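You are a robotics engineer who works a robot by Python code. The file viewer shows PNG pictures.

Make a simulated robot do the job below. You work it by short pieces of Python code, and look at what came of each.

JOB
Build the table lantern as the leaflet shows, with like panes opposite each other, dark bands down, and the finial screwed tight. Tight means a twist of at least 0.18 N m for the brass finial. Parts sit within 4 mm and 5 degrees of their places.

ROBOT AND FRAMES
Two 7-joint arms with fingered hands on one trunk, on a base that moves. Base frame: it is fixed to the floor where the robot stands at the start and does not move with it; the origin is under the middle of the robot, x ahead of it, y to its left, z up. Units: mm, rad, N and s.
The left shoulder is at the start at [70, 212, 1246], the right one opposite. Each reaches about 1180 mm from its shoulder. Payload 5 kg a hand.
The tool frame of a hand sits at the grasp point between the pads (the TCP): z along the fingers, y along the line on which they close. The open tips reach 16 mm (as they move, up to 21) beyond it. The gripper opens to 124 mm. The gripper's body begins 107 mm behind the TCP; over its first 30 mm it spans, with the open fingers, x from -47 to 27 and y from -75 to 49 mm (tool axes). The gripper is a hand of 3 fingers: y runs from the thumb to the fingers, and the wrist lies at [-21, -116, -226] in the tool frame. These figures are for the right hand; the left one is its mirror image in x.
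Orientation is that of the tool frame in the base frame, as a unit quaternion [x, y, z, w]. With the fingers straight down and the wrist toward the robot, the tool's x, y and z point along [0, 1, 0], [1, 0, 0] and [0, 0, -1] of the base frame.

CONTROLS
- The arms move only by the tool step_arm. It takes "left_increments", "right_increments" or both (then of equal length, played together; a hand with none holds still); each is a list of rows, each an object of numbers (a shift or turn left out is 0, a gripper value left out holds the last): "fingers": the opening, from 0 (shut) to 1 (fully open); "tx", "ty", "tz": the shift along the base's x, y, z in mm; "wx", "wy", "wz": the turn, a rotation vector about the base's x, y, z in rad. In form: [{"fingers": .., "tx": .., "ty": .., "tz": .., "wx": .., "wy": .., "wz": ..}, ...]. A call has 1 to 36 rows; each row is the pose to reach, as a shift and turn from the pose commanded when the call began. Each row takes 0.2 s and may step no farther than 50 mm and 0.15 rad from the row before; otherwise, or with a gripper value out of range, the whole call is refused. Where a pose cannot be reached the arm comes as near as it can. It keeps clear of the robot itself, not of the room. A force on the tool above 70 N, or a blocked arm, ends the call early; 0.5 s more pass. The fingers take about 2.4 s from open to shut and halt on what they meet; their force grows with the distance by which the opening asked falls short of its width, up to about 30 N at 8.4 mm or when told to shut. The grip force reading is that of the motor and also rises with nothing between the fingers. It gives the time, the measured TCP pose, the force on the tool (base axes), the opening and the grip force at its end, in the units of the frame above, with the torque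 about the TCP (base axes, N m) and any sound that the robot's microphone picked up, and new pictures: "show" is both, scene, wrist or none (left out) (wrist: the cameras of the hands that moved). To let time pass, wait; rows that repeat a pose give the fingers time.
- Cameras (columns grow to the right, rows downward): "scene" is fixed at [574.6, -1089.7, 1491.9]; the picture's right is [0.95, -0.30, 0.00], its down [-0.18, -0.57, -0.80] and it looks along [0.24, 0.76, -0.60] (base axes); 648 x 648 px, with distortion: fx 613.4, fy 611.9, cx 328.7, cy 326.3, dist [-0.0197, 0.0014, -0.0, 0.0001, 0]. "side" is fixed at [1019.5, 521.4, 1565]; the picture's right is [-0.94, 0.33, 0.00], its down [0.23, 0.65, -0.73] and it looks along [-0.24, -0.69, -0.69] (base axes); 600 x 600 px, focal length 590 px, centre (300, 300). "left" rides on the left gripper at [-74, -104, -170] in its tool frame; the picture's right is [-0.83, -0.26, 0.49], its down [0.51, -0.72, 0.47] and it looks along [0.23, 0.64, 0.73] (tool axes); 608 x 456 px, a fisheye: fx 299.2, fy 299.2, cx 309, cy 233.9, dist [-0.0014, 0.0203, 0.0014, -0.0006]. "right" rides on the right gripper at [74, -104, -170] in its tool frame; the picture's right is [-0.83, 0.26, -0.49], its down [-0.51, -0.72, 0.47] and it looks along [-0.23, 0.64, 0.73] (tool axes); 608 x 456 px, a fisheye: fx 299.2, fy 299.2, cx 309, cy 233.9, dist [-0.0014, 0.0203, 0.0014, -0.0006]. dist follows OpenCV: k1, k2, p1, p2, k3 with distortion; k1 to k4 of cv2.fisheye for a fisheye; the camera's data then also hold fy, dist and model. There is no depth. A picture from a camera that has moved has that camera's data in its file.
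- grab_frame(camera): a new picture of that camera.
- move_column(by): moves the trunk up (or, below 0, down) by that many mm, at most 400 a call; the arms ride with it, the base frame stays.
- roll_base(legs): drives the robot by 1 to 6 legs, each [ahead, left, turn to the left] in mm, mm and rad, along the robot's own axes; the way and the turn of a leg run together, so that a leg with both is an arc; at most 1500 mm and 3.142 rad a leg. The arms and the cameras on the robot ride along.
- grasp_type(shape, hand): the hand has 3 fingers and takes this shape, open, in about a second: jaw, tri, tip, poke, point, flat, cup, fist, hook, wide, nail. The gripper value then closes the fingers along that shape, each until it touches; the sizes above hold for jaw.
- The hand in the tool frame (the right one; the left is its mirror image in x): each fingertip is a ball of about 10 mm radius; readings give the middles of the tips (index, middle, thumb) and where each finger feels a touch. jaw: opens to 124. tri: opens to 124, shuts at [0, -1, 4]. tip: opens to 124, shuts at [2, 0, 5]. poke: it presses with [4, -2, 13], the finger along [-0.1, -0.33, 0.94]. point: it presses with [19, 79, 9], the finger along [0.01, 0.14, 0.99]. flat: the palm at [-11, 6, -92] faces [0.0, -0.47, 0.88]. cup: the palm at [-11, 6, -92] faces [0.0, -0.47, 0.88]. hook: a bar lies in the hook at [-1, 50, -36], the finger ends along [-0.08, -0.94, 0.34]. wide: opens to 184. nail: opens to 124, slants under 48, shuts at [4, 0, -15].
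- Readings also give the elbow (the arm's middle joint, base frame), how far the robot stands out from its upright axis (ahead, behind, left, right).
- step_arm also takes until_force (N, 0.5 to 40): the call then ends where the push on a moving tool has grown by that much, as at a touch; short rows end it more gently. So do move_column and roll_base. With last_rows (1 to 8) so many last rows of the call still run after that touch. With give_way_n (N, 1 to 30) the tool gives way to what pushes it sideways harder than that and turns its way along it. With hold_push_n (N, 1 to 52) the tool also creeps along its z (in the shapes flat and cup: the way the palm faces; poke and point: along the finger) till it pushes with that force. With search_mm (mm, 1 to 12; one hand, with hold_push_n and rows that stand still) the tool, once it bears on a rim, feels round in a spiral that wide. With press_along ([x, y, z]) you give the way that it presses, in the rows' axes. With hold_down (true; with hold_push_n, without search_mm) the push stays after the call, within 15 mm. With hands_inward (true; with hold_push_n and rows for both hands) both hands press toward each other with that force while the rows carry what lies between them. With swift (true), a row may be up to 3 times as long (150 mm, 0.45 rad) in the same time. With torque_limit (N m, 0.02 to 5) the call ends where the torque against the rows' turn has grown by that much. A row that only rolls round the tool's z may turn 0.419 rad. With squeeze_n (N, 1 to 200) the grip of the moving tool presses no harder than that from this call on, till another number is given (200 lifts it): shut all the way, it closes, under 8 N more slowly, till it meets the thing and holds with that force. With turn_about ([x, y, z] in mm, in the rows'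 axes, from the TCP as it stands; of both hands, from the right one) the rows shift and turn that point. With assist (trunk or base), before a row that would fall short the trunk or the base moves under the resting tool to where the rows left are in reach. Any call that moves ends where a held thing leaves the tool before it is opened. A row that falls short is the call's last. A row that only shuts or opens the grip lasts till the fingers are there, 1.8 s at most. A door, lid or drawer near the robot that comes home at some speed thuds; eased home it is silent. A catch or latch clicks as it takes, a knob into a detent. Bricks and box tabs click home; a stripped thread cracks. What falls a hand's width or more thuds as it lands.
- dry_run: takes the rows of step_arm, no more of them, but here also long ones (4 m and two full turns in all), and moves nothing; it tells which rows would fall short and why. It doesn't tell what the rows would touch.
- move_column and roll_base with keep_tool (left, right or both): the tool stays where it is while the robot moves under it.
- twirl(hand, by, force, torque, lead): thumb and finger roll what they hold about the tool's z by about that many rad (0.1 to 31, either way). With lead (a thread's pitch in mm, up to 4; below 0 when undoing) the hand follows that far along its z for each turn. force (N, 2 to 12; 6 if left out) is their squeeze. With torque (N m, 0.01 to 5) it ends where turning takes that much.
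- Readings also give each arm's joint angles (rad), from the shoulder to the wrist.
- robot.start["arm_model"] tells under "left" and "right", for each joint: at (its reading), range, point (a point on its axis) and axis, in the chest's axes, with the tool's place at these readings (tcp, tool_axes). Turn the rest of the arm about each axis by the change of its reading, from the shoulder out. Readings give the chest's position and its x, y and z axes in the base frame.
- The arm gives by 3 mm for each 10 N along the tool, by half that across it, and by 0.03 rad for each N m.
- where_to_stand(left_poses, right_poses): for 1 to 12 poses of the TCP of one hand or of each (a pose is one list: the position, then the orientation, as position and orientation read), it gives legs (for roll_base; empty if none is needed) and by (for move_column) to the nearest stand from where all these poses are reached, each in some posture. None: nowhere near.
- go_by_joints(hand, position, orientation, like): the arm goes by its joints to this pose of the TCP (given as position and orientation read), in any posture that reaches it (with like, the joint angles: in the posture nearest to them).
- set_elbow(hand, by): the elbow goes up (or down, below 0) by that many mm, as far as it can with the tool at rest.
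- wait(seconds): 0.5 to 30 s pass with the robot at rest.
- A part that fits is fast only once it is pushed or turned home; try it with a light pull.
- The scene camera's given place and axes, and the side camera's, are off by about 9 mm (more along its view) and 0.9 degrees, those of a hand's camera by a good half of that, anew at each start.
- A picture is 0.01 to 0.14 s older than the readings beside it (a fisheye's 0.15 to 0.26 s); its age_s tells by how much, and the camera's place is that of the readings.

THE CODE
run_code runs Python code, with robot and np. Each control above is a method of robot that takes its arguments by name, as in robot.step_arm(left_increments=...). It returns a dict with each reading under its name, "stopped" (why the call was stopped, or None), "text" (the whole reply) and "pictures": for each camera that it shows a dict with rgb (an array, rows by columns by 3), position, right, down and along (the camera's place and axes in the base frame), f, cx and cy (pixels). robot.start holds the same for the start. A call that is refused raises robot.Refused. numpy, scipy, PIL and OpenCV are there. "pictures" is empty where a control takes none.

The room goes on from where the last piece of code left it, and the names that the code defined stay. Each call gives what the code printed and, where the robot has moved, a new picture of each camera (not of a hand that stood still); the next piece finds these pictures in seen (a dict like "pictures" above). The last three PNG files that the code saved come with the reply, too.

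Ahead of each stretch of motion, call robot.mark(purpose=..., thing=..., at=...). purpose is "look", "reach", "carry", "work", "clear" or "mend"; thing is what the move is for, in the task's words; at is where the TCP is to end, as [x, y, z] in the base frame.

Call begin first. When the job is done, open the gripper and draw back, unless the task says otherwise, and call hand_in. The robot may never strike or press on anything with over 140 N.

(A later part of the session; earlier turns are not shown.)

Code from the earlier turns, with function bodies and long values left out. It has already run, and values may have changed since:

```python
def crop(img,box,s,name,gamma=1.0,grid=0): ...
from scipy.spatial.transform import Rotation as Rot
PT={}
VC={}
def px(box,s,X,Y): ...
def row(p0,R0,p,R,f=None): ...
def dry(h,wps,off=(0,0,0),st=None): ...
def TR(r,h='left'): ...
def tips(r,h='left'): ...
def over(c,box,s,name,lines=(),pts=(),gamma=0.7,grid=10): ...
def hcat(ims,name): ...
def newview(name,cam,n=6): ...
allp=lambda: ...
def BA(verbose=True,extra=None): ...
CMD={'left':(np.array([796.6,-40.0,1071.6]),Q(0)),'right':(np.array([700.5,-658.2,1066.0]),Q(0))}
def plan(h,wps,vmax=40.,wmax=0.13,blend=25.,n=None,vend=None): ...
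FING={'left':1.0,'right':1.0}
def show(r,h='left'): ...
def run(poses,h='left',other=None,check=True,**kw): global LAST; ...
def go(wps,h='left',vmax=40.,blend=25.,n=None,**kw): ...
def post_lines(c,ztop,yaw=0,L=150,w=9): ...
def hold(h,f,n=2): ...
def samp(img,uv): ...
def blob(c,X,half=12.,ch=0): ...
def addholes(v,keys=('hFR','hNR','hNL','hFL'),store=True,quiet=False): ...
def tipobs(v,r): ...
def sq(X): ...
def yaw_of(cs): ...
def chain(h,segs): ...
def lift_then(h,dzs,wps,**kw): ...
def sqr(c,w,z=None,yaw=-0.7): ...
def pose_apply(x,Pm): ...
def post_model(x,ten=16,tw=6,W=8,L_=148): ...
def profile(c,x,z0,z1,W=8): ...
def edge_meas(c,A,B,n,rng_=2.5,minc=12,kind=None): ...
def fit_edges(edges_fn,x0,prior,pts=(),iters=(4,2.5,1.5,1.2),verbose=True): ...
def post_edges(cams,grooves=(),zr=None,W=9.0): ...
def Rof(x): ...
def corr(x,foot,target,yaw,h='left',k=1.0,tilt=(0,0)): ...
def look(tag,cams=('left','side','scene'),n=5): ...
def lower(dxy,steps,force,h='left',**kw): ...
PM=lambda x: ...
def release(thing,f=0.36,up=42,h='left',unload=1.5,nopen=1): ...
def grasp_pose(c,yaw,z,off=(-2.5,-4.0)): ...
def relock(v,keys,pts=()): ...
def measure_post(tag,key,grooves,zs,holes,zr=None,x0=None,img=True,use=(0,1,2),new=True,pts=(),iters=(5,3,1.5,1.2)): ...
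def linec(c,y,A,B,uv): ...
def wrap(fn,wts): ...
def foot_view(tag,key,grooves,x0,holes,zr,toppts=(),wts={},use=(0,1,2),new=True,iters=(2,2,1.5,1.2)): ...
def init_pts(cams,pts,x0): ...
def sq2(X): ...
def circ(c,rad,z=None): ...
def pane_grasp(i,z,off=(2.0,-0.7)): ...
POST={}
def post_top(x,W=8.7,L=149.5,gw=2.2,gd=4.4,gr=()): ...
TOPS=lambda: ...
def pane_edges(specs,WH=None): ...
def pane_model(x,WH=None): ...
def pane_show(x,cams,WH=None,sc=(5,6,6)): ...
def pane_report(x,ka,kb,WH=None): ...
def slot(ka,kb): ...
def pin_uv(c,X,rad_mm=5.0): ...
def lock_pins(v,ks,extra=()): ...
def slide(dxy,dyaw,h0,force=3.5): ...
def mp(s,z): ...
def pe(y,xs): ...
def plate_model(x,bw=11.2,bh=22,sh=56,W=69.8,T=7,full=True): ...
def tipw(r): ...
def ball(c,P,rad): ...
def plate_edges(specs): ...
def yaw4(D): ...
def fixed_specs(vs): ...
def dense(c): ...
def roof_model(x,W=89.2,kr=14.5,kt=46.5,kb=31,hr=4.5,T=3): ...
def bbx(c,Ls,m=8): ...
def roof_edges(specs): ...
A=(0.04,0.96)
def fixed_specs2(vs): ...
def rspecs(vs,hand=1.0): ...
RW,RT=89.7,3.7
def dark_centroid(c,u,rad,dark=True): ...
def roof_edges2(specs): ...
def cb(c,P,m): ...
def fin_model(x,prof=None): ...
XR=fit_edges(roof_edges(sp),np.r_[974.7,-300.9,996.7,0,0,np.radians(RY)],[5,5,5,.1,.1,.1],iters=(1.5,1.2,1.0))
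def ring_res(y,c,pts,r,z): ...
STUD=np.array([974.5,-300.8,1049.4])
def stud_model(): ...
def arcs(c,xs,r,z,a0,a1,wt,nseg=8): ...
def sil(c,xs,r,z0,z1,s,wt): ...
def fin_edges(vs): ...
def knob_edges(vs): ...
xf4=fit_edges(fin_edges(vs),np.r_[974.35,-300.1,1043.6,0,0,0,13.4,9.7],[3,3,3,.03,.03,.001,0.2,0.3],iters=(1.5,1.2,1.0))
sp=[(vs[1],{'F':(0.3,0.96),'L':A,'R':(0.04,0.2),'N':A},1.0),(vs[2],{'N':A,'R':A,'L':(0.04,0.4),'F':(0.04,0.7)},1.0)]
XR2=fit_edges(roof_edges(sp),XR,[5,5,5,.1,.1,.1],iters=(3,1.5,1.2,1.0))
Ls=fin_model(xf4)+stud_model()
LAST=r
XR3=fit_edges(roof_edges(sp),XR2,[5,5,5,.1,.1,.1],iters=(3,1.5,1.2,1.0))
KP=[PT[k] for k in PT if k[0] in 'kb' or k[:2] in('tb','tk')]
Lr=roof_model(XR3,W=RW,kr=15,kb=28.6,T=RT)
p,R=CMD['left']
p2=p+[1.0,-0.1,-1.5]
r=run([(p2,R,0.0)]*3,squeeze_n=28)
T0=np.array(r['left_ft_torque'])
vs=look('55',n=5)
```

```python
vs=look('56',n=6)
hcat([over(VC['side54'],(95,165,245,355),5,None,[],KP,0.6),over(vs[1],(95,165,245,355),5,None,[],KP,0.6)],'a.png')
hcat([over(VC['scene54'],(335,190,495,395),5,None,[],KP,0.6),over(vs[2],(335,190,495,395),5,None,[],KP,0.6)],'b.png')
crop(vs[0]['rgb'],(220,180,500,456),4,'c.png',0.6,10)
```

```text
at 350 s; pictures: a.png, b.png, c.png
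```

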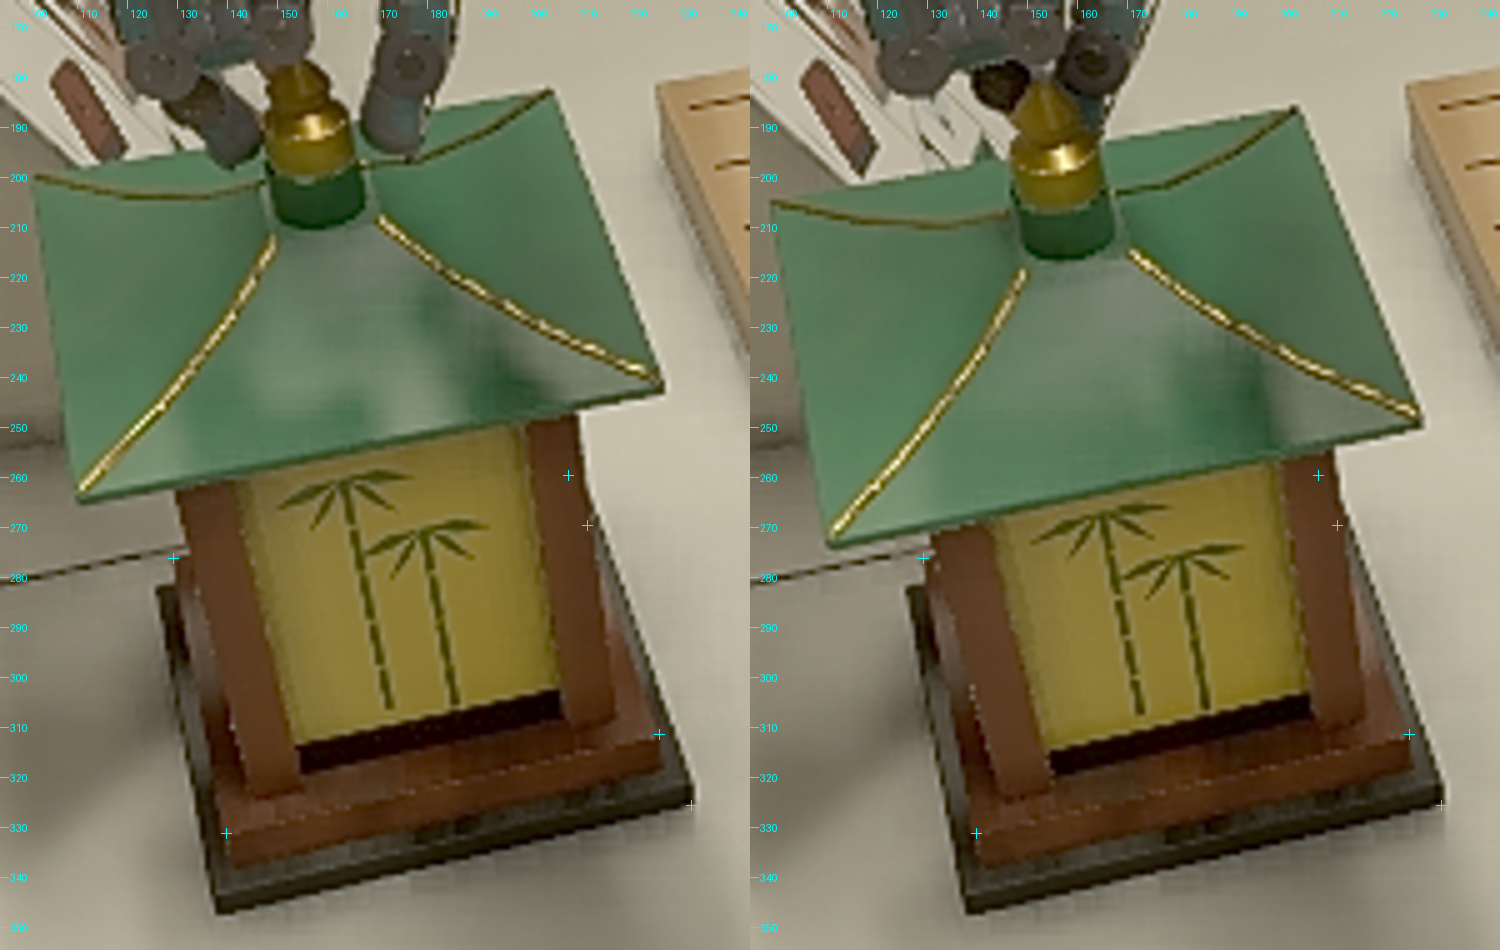

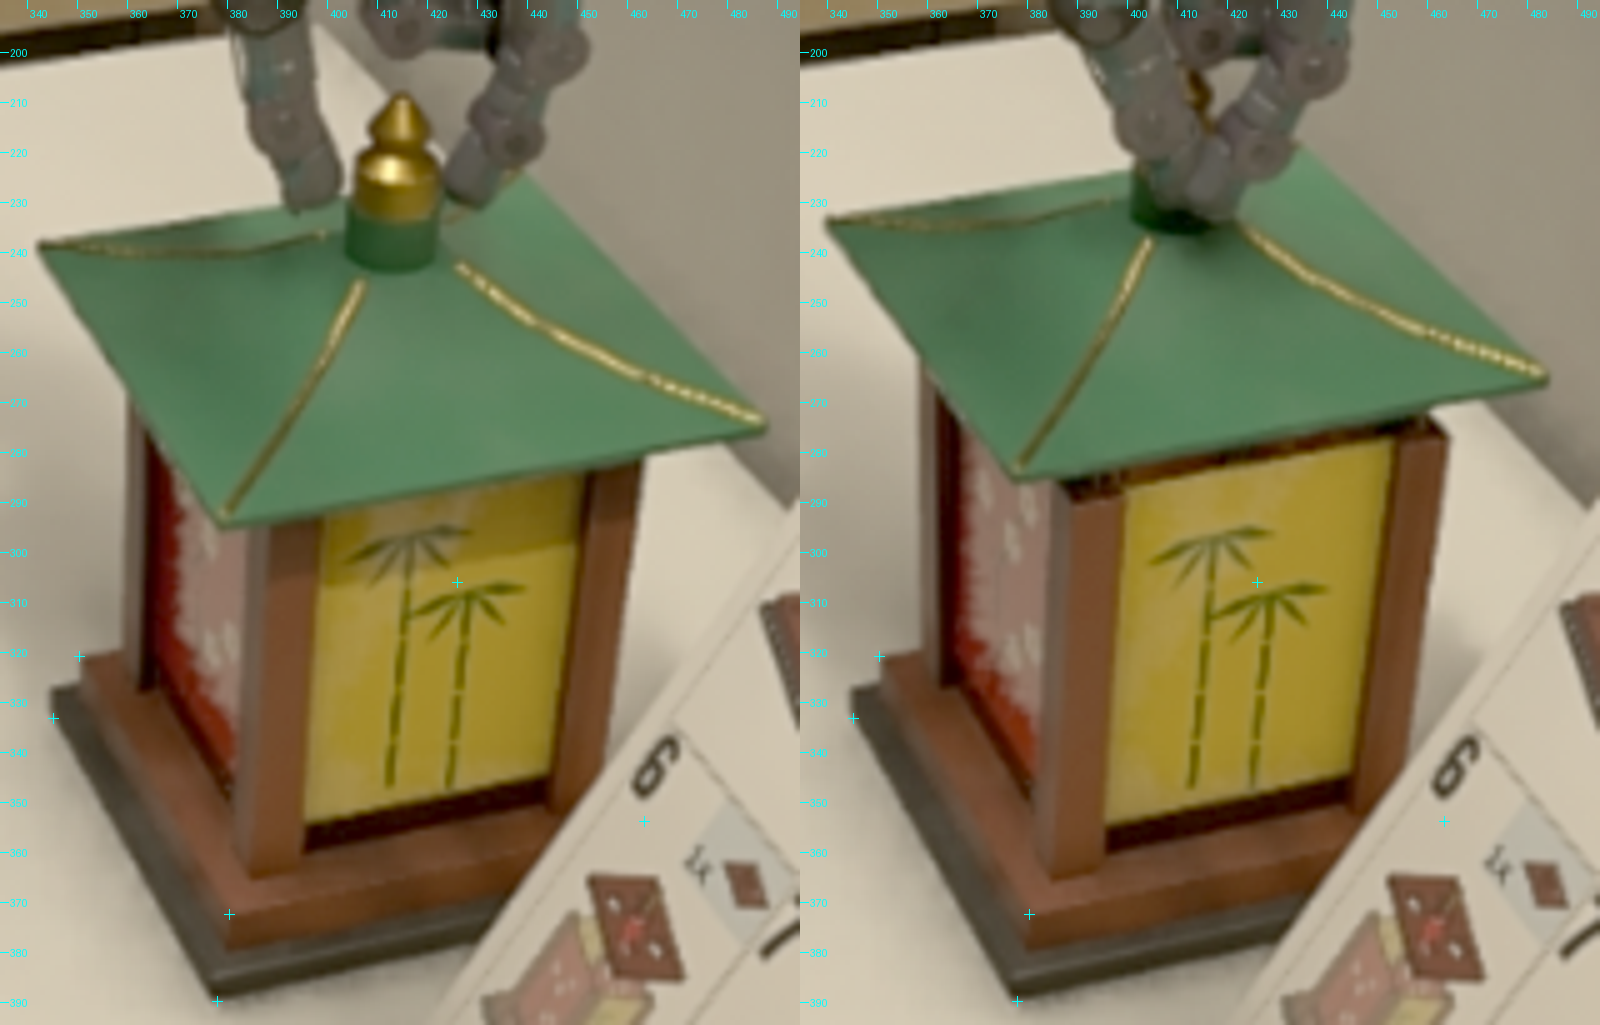

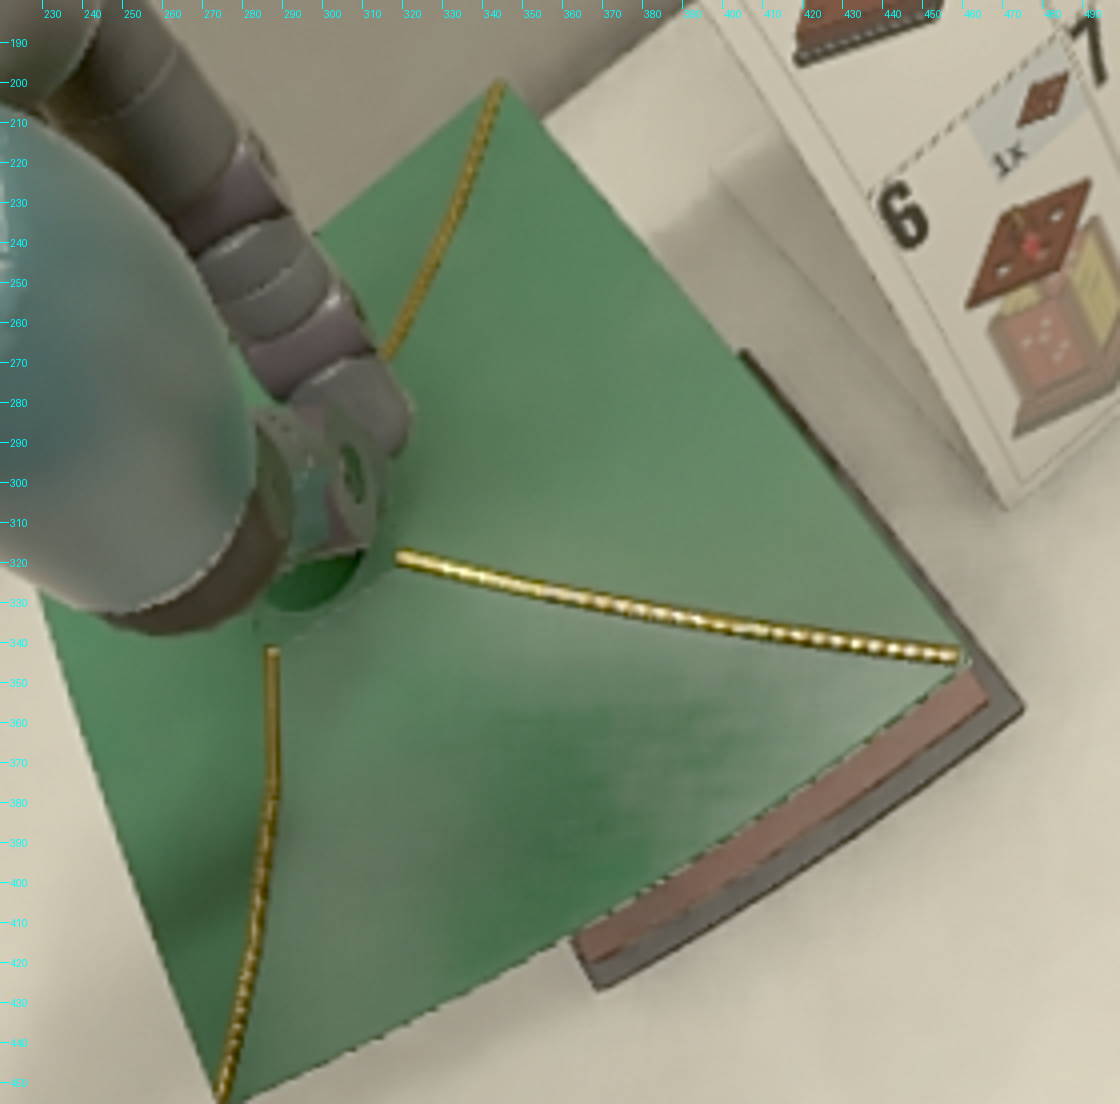

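```python
W=RW
bs=(95,165,245,355); bc=(335,190,495,395)
P0=[(1,[W,-W,0],px(bs,5,771-750,201),1),(1,[W,W,0],px(bs,5,829-750,541),1),(1,[-W,W,0],px(bs,5,1423-750,418),1),(1,[-W,-W,0],px(bs,5,1297-750,106),1),
    (2,[-W,W,0],px(bc,5,826-800,217),1),(2,[W,-W,0],px(bc,5,1548-800,375),1),(2,[-W,-W,0],px(bc,5,1015-800,470),1)]
xi=init_pts(vs,P0,XR3+[0,15,3,0,0,0])
XM=fit_edges(roof_edges(sp),xi,[5,5,5,.1,.1,.1],iters=(1.5,1.2,1.0))
def holes(x): return {k:pose_apply(x,np.array([[a*55,b*55,-RT-10.2]]))[0] for k,(a,b) in {'FL':(1,1),'FR':(1,-1),'NL':(-1,1),'NR':(-1,-1)}.items()}
for k,v in holes(XM).items(): print(k,v,v-(POST[k][:3]+[0,0,149.5]))
print('finial collar mid',pose_apply(XM,np.array([[0,0,46.2+7]])),'tool',TR(LAST)[0])
print(POST)
crop(vs[1]['rgb'],(115,240,240,350),11,'a.png',0.55,10)
crop(vs[2]['rgb'],(340,250,480,390),10,'b.png',0.55,10)
```

```text
init [ 978.79 -278.83  999.79] [-1.44  0.29 -0.47] [-0.37 -0.05 -0.52  0.42  0.35  0.07  0.48 -0.27 -0.94 -0.35  1.12  0.06 -0.37  0.41 -0.13  0.03 -0.04]
fit [ 975.79 -283.68  996.97] tilt/yaw deg [-0.16  0.24 -1.64] shape [] | sd [0.11 0.45 0.19] [0.18 0.11 0.12]
  edge res [(0, 20, -0.1, 0.29), (1, 7, 0.41, 0.83), (2, 12, -0.14, 0.54), (3, 23, 0.05, 0.06), (4, 19, 0.12, 0.25), (5, 3, -0.05, 0.06), (7, 24, -0.04, 0.06)]
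FL [1032.28 -230.31  982.68] [ 1.96 15.83 -0.24]
FR [1029.14 -340.27  983.  ] [ 0.2  15.68  0.06]
NL [ 922.33 -227.17  983.14] [ 1.74 17.17  0.24]
NR [ 919.18 -337.12  983.46] [-0.28 16.49  0.68]
finial collar mid [[ 976.02 -283.53 1050.17]] tool [ 972.3 -300.9 1056.5]
{'FL': array([1030.32, -246.14,  833.42,    0.  ,   -0.  ,   -0.05,    0.  ,   -0.08]), 'FR': array([1028.93, -355.94,  833.45,   -0.  ,   -0.  ,   -0.02,   -0.02,   -0.01]), 'NR': array([ 919.46, -353.61,  833.28,   -0.  ,   -0.  ,   -0.02,   -0.02,    0.03]), 'NL': array([ 920.59, -244.34,  833.4 ,   -0.  ,   -0.  ,   -0.01,   -0.03,   -0.  ])}
at 350 s; pictures: a.png, b.png
```

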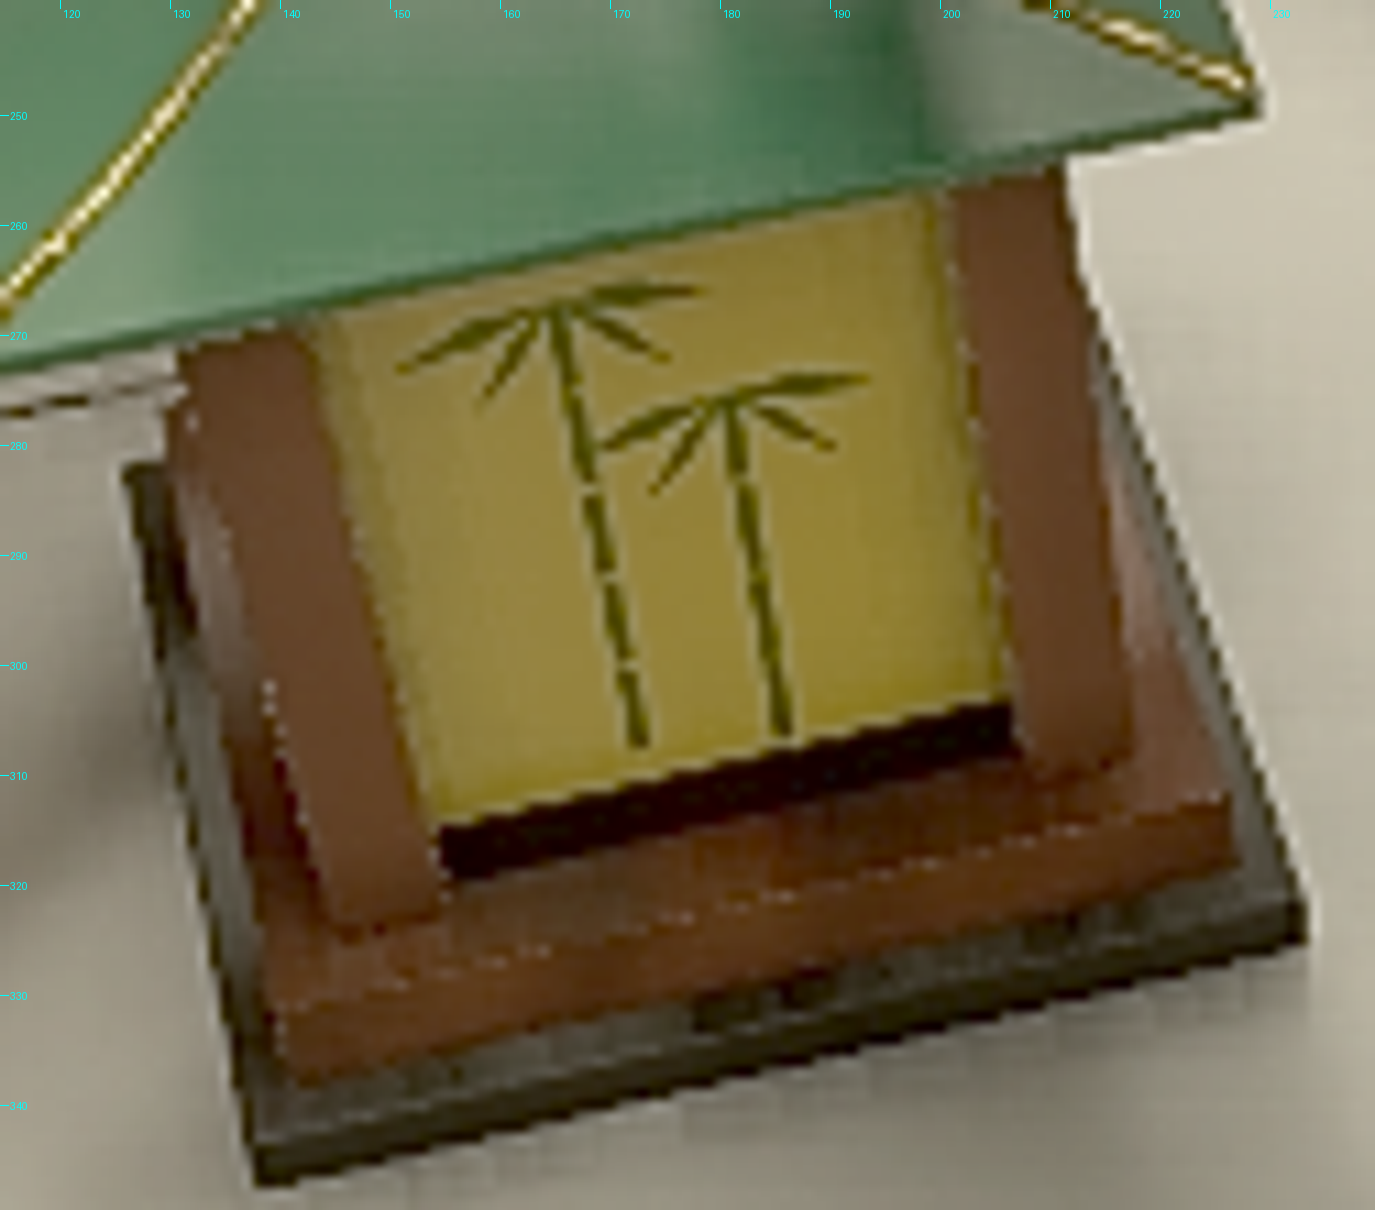

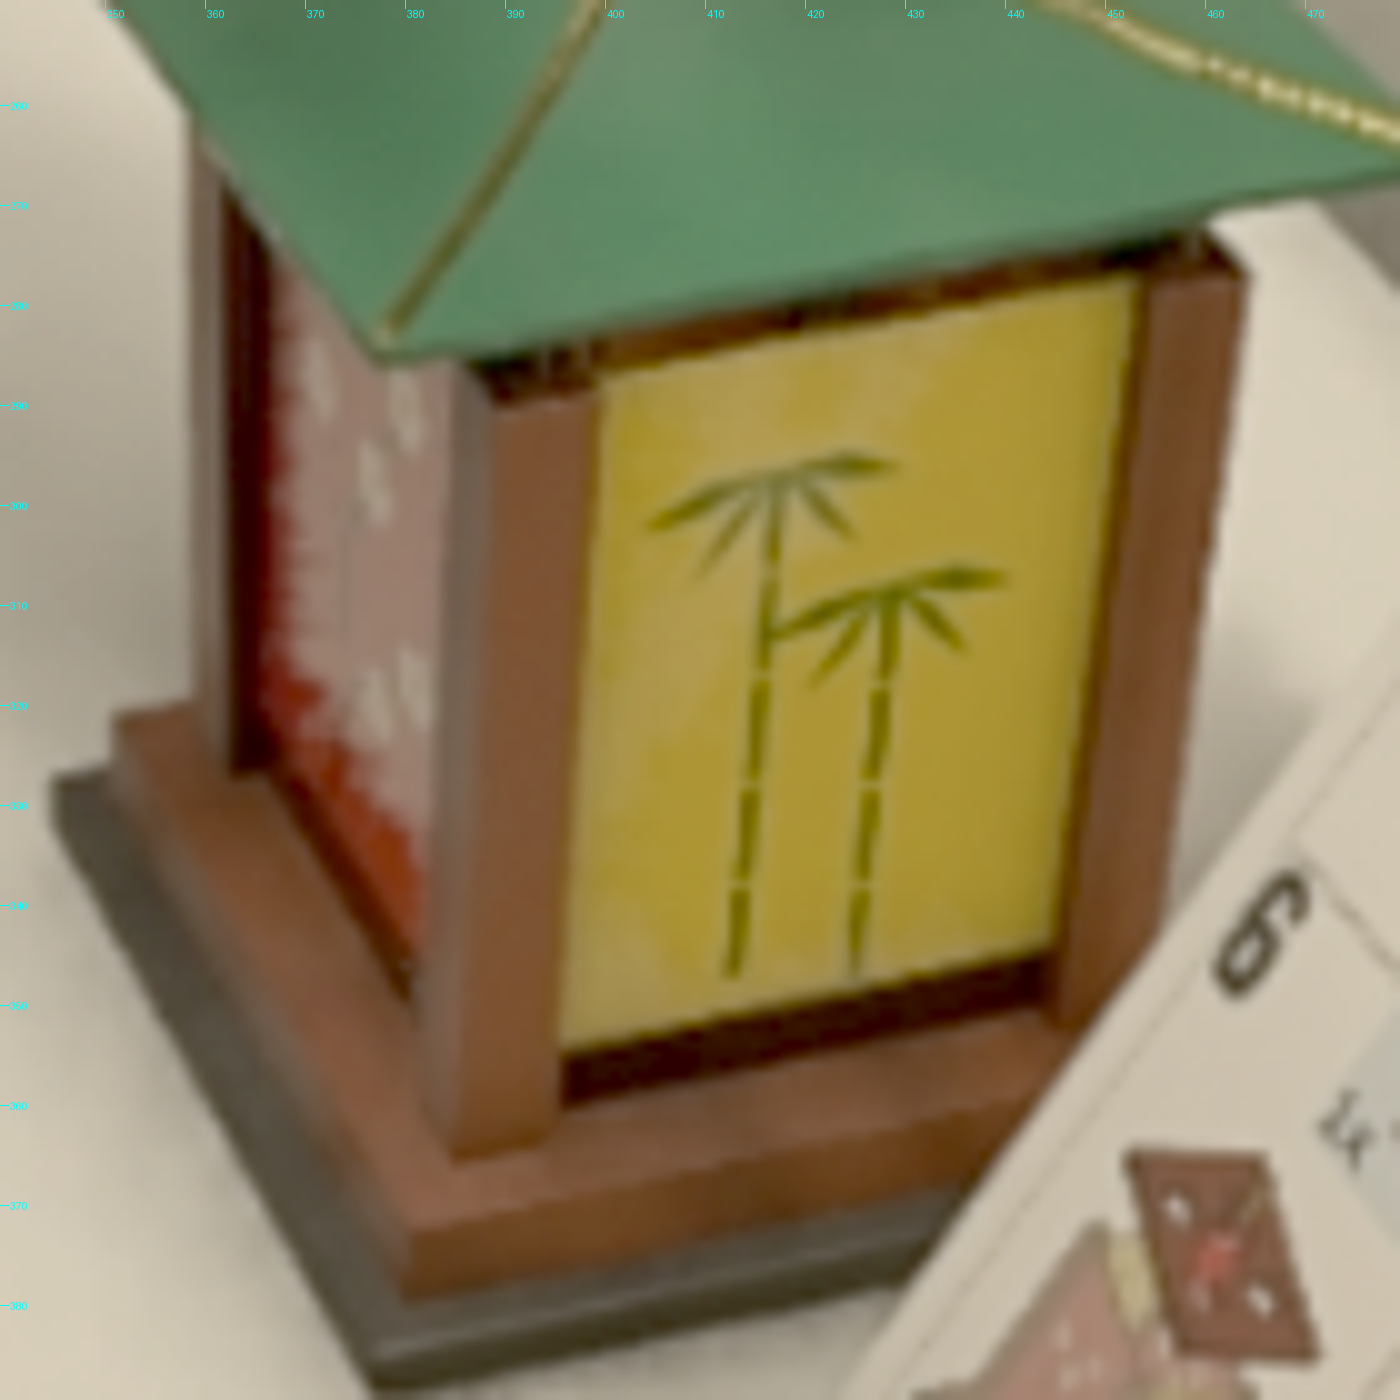

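```python
def rsp(vs): return [(vs[1],{'F':(0.3,0.96),'L':A,'R':(0.04,0.2),'N':A},1.0),(vs[1],{'R':(0.75,0.96)},1.0),(vs[2],{'N':A,'R':A,'L':(0.04,0.4),'F':(0.04,0.7)},1.0)]
XM=fit_edges(roof_edges(rsp(vs)),xi,[5,5,5,.1,.1,.1],iters=(1.5,1.2,1.0))
for k,v in holes(XM).items(): print(k,v,v-(POST[k][:3]+[0,0,149.5]))
print('finial collar mid',pose_apply(XM,np.array([[0,0,46.2+7]])),'tool',TR(LAST)[0])
def post_lines(k,lean=0.0,dz=0.):
    P=POST[k]; out=[]
    Rr=Rot.from_rotvec([np.radians(-lean),0,0])*Rot.from_rotvec([0,0,-0.012])
    for a,b in[(1,1),(1,-1),(-1,-1),(-1,1)]:
        out.append(Rr.apply(np.linspace([9*a,9*b,0],[9*a,9*b,149.5],6))+P[:3]+[0,0,dz])
    out.append(Rr.apply(sqr(np.zeros(3),9,149.5,0))+P[:3]+[0,0,dz]); out.append(Rr.apply(sqr(np.zeros(3),9,0,0))+P[:3]+[0,0,dz])
    return out
Lp=post_lines('FL',7.8,1)+post_lines('NL',7.8,1)+post_lines('NR')+post_lines('FR')+roof_model(XM,W=RW,kr=15,kb=28.6,T=RT)
over(vs[1],(95,175,240,350),7,'a.png',Lp,[],0.55)
over(vs[2],(335,205,490,390),7,'b.png',Lp,[],0.55)
```

```text
fit [ 978.85 -279.43  999.13] tilt/yaw deg [-1.4   0.15 -0.51] shape [] | sd [0.09 0.12 0.08] [0.05 0.07 0.08]
  edge res [(0, 22, -0.05, 0.31), (1, 24, -0.09, 0.27), (2, 24, -0.02, 0.1), (3, 24, -0.01, 0.03), (4, 22, 0.01, 0.13), (5, 22, -0.01, 0.4), (6, 24, 0.01, 0.19), (7, 24, -0.03, 0.09), (8, 23, 0.01, 0.2)]
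FL [1034.3  -225.28  983.76] [ 3.98 20.86  0.84]
FR [1033.33 -335.24  986.45] [ 4.39 20.71  3.51]
NL [ 924.3  -224.3   984.02] [ 3.71 20.04  1.12]
NR [ 923.33 -334.26  986.72] [ 3.87 19.35  3.93]
finial collar mid [[ 978.99 -278.13 1052.32]] tool [ 972.3 -300.9 1056.5]
at 350 s; pictures: a.png, b.png
```

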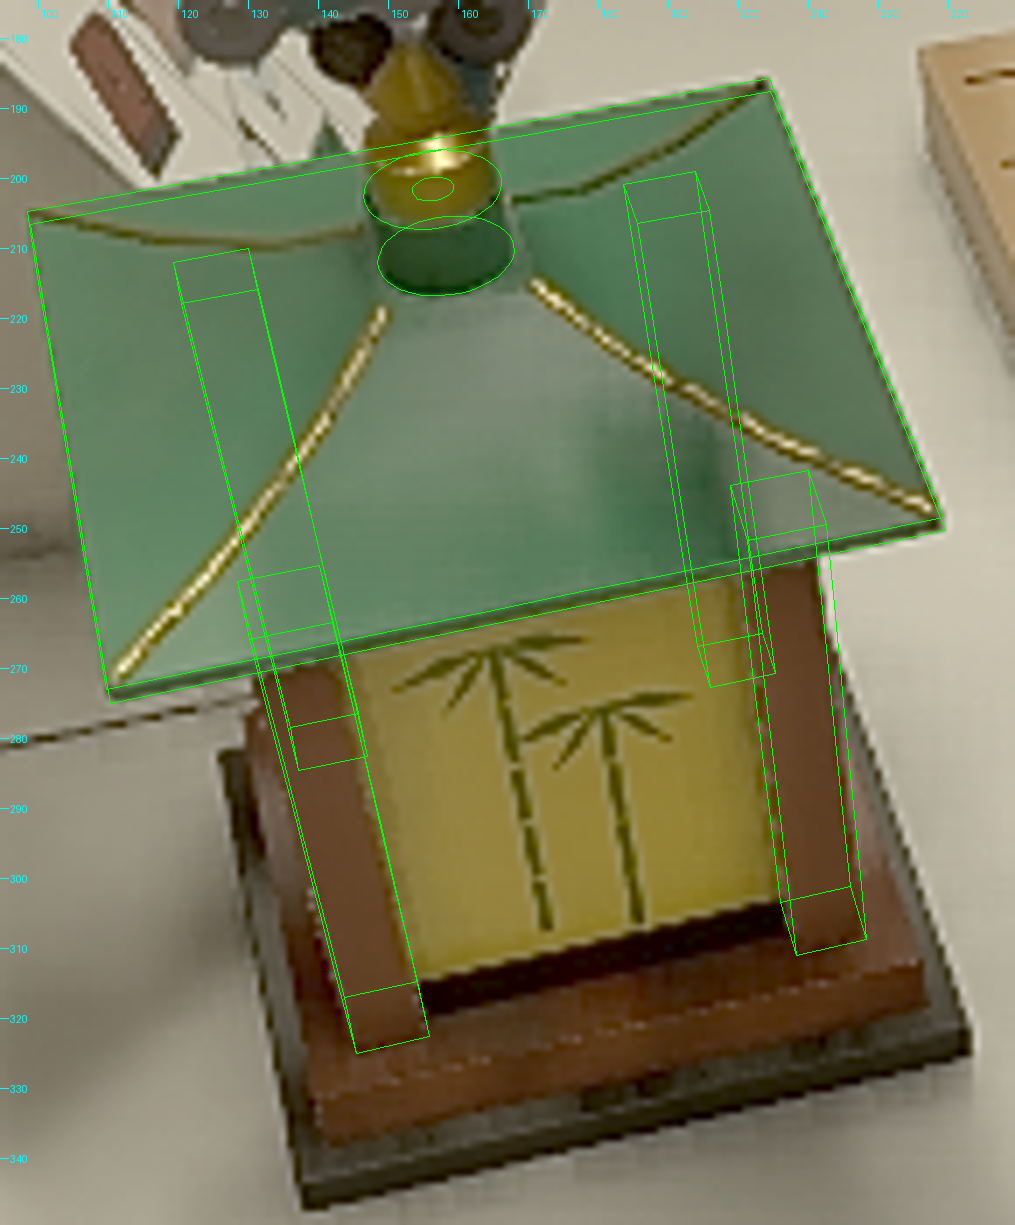

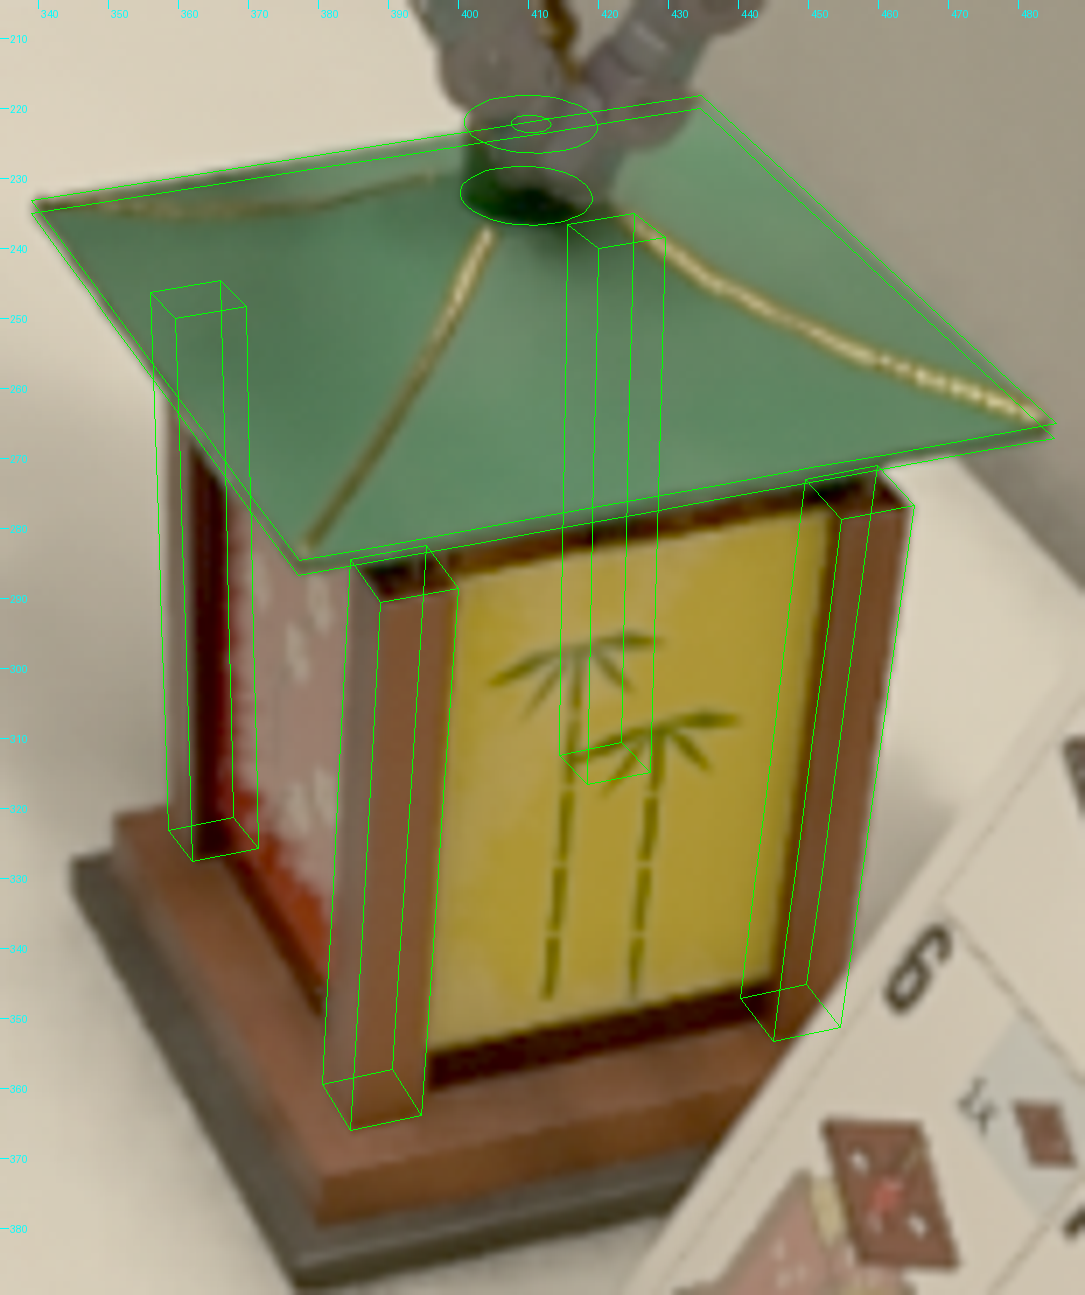

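```python
a,b=VC['scene54'],vs[2]
bx=(350,255,405,370)
hcat([crop(a['rgb'],bx,9,None,0.5,10),crop(b['rgb'],bx,9,None,0.5,10),crop(np.clip(np.abs(a['f32']-b['f32'])*4,0,255),bx,9,None,0.8,10)],'a.png')
bx=(375,262,470,300)
crop(b['rgb'],bx,15,'b.png',0.4,10)
a,b=VC['side54'],vs[1]
bx=(120,255,165,335)
hcat([crop(a['rgb'],bx,10,None,0.45,10),crop(b['rgb'],bx,10,None,0.45,10)],'c.png')
```

```text
at 350 s; pictures: a.png, b.png, c.png
```

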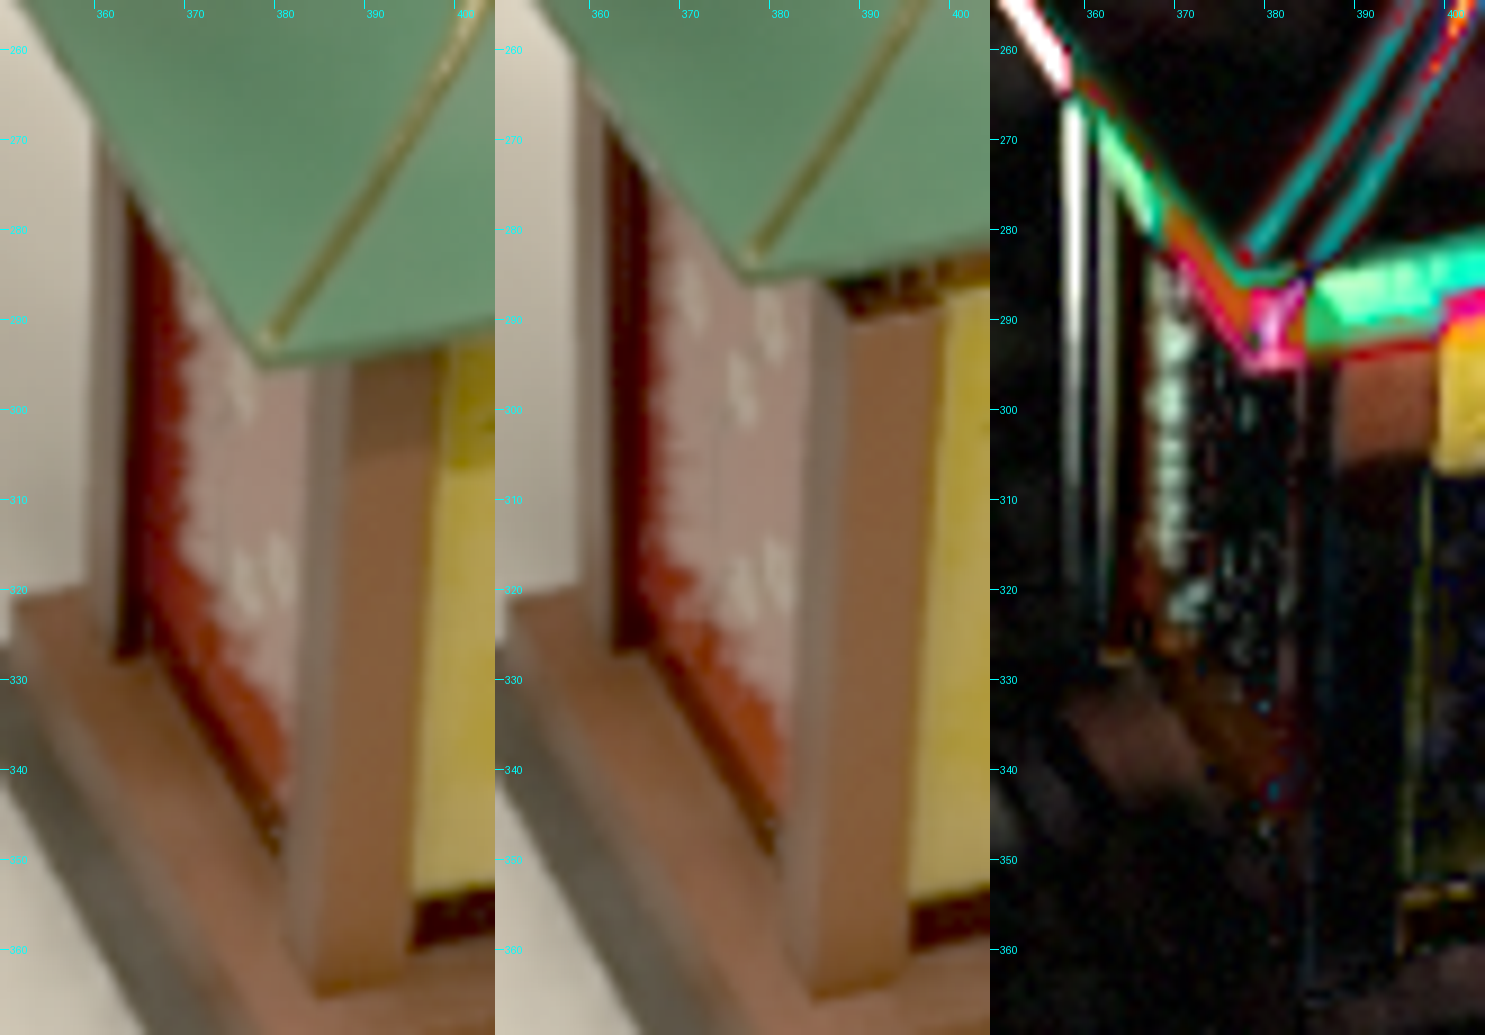

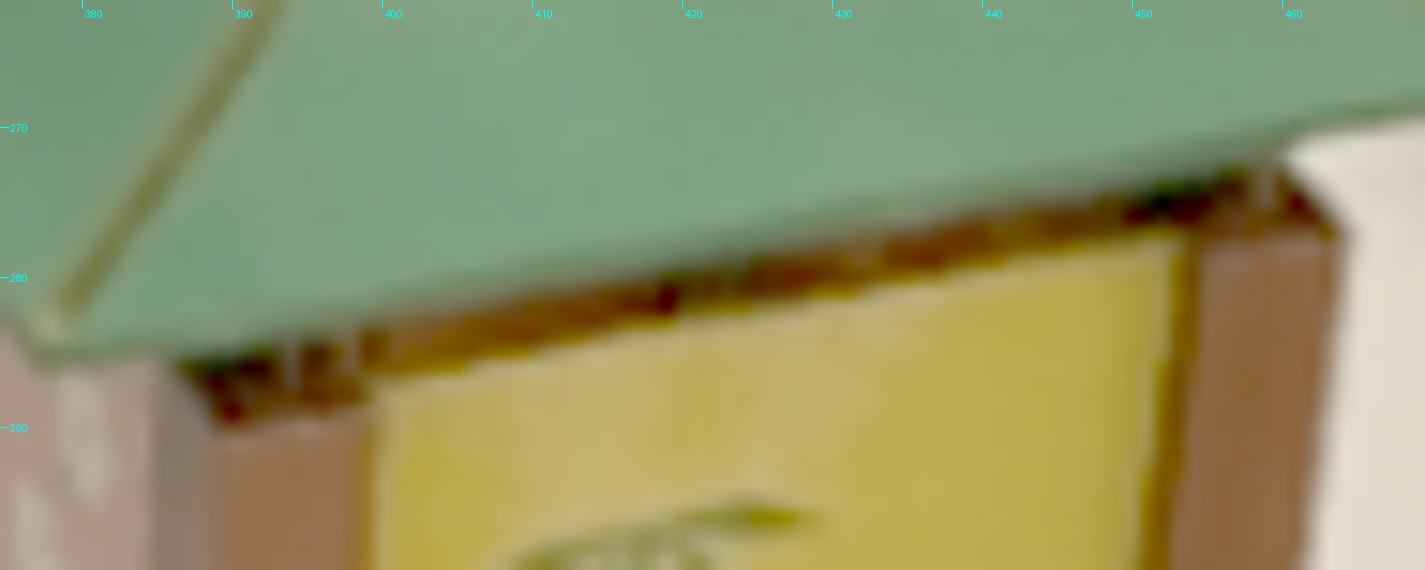

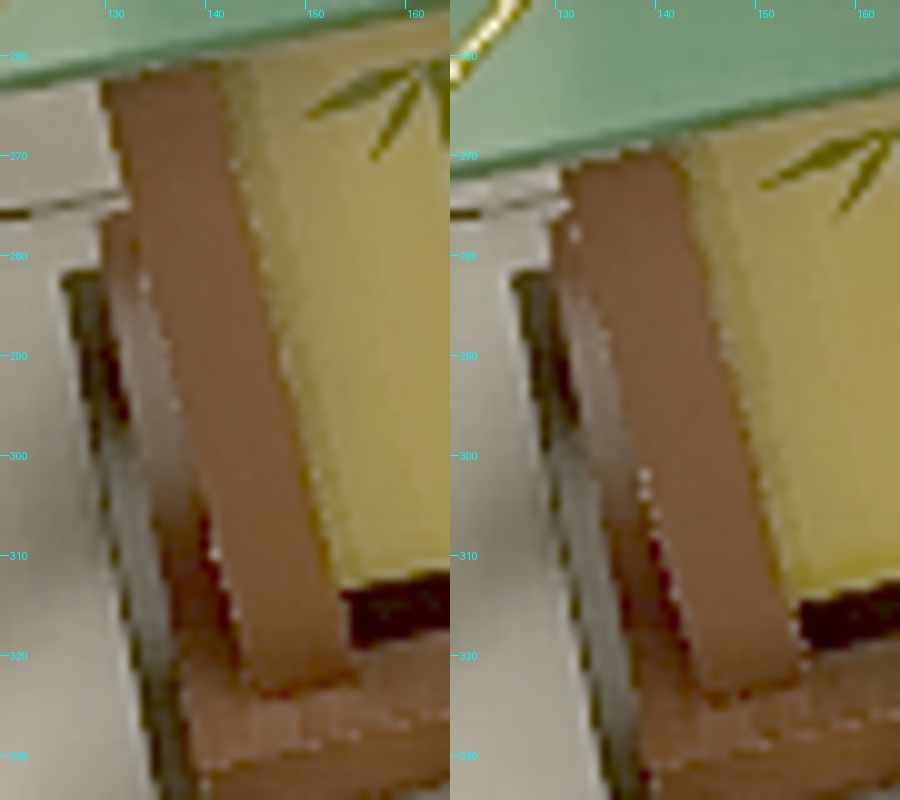

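```python
p,R=CMD['left']
robot.mark(purpose='mend',thing='top plate with roof and finial',at=[float(p[0]),float(p[1]-9),float(p[2])])
r=run([(p+[-0.15*d,-d,0],R,0.0) for d in (0.7,1.7,3,4.5,6,7.5,9)])
vs=look('57',n=6)
def roof_fit(vs,x0,it=(3,2,1.5,1.2,1.0)):
    x=fit_edges(roof_edges(rsp(vs)),x0,[8,8,8,.1,.1,.1],iters=it)
    for k,v in holes(x).items(): print(k,'hole - post top',np.round(v-(POST[k][:3]+[0,0,149.5]),1))
    return x
def roof_show(vs,x,extra=()):
    L=roof_model(x,W=RW,kr=15,kb=28.6,T=RT)+list(extra)
    hcat([over(vs[1],(90,160,245,355),5,None,L,[],0.55),over(vs[2],(330,190,500,395),5,None,L,[],0.55)],'b.png')
XM2=roof_fit(vs,XM+[0,-2.5,-1.5,0.02,0,0])
roof_show(vs,XM2)
```

```text
t 351.6 stopped: None | pos [ 971.2 -308.7 1055.3] cmd [ 970.95 -309.9  1056.5 ] rot err [0. 0. 0.] 
   F [0.0, -1.9, 0.0] T [0.0, -0.01, 0.0] open 0.0 grip 27.9 tips [[-3.8, 5.9, 5.0], [12.9, -3.1, -70.6], [0.8, -5.9, 3.3]] q [1.991, 0.236, -1.449, 1.48, 0.953, -1.37, 1.091] elbow [684.7, 133.8, 1237.3]
   >> left joints allow a turn about the tool's z of: [2.269, -1.92]
fit [ 976.79 -284.4   997.97] tilt/yaw deg [ 0.48  0.04 -1.31] shape [] | sd [0.09 0.13 0.08] [0.05 0.07 0.08]
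  edge res [(0, 23, -0.12, 0.31), (1, 24, -0.02, 0.16), (2, 24, -0.01, 0.12), (3, 24, -0.0, 0.05), (4, 22, -0.03, 0.39), (5, 22, -0.04, 0.32), (6, 23, 0.09, 0.33), (7, 24, -0.02, 0.09), (8, 23, 0.05, 0.22)]
FL hole - post top [ 2.7 15.6  1.6]
FR hole - post top [ 1.6 15.4  0.6]
NL hole - post top [ 2.5 16.3  1.7]
NR hole - post top [ 1.1 15.6  0.9]
at 352 s; pictures: scene, left, side, b.png
```

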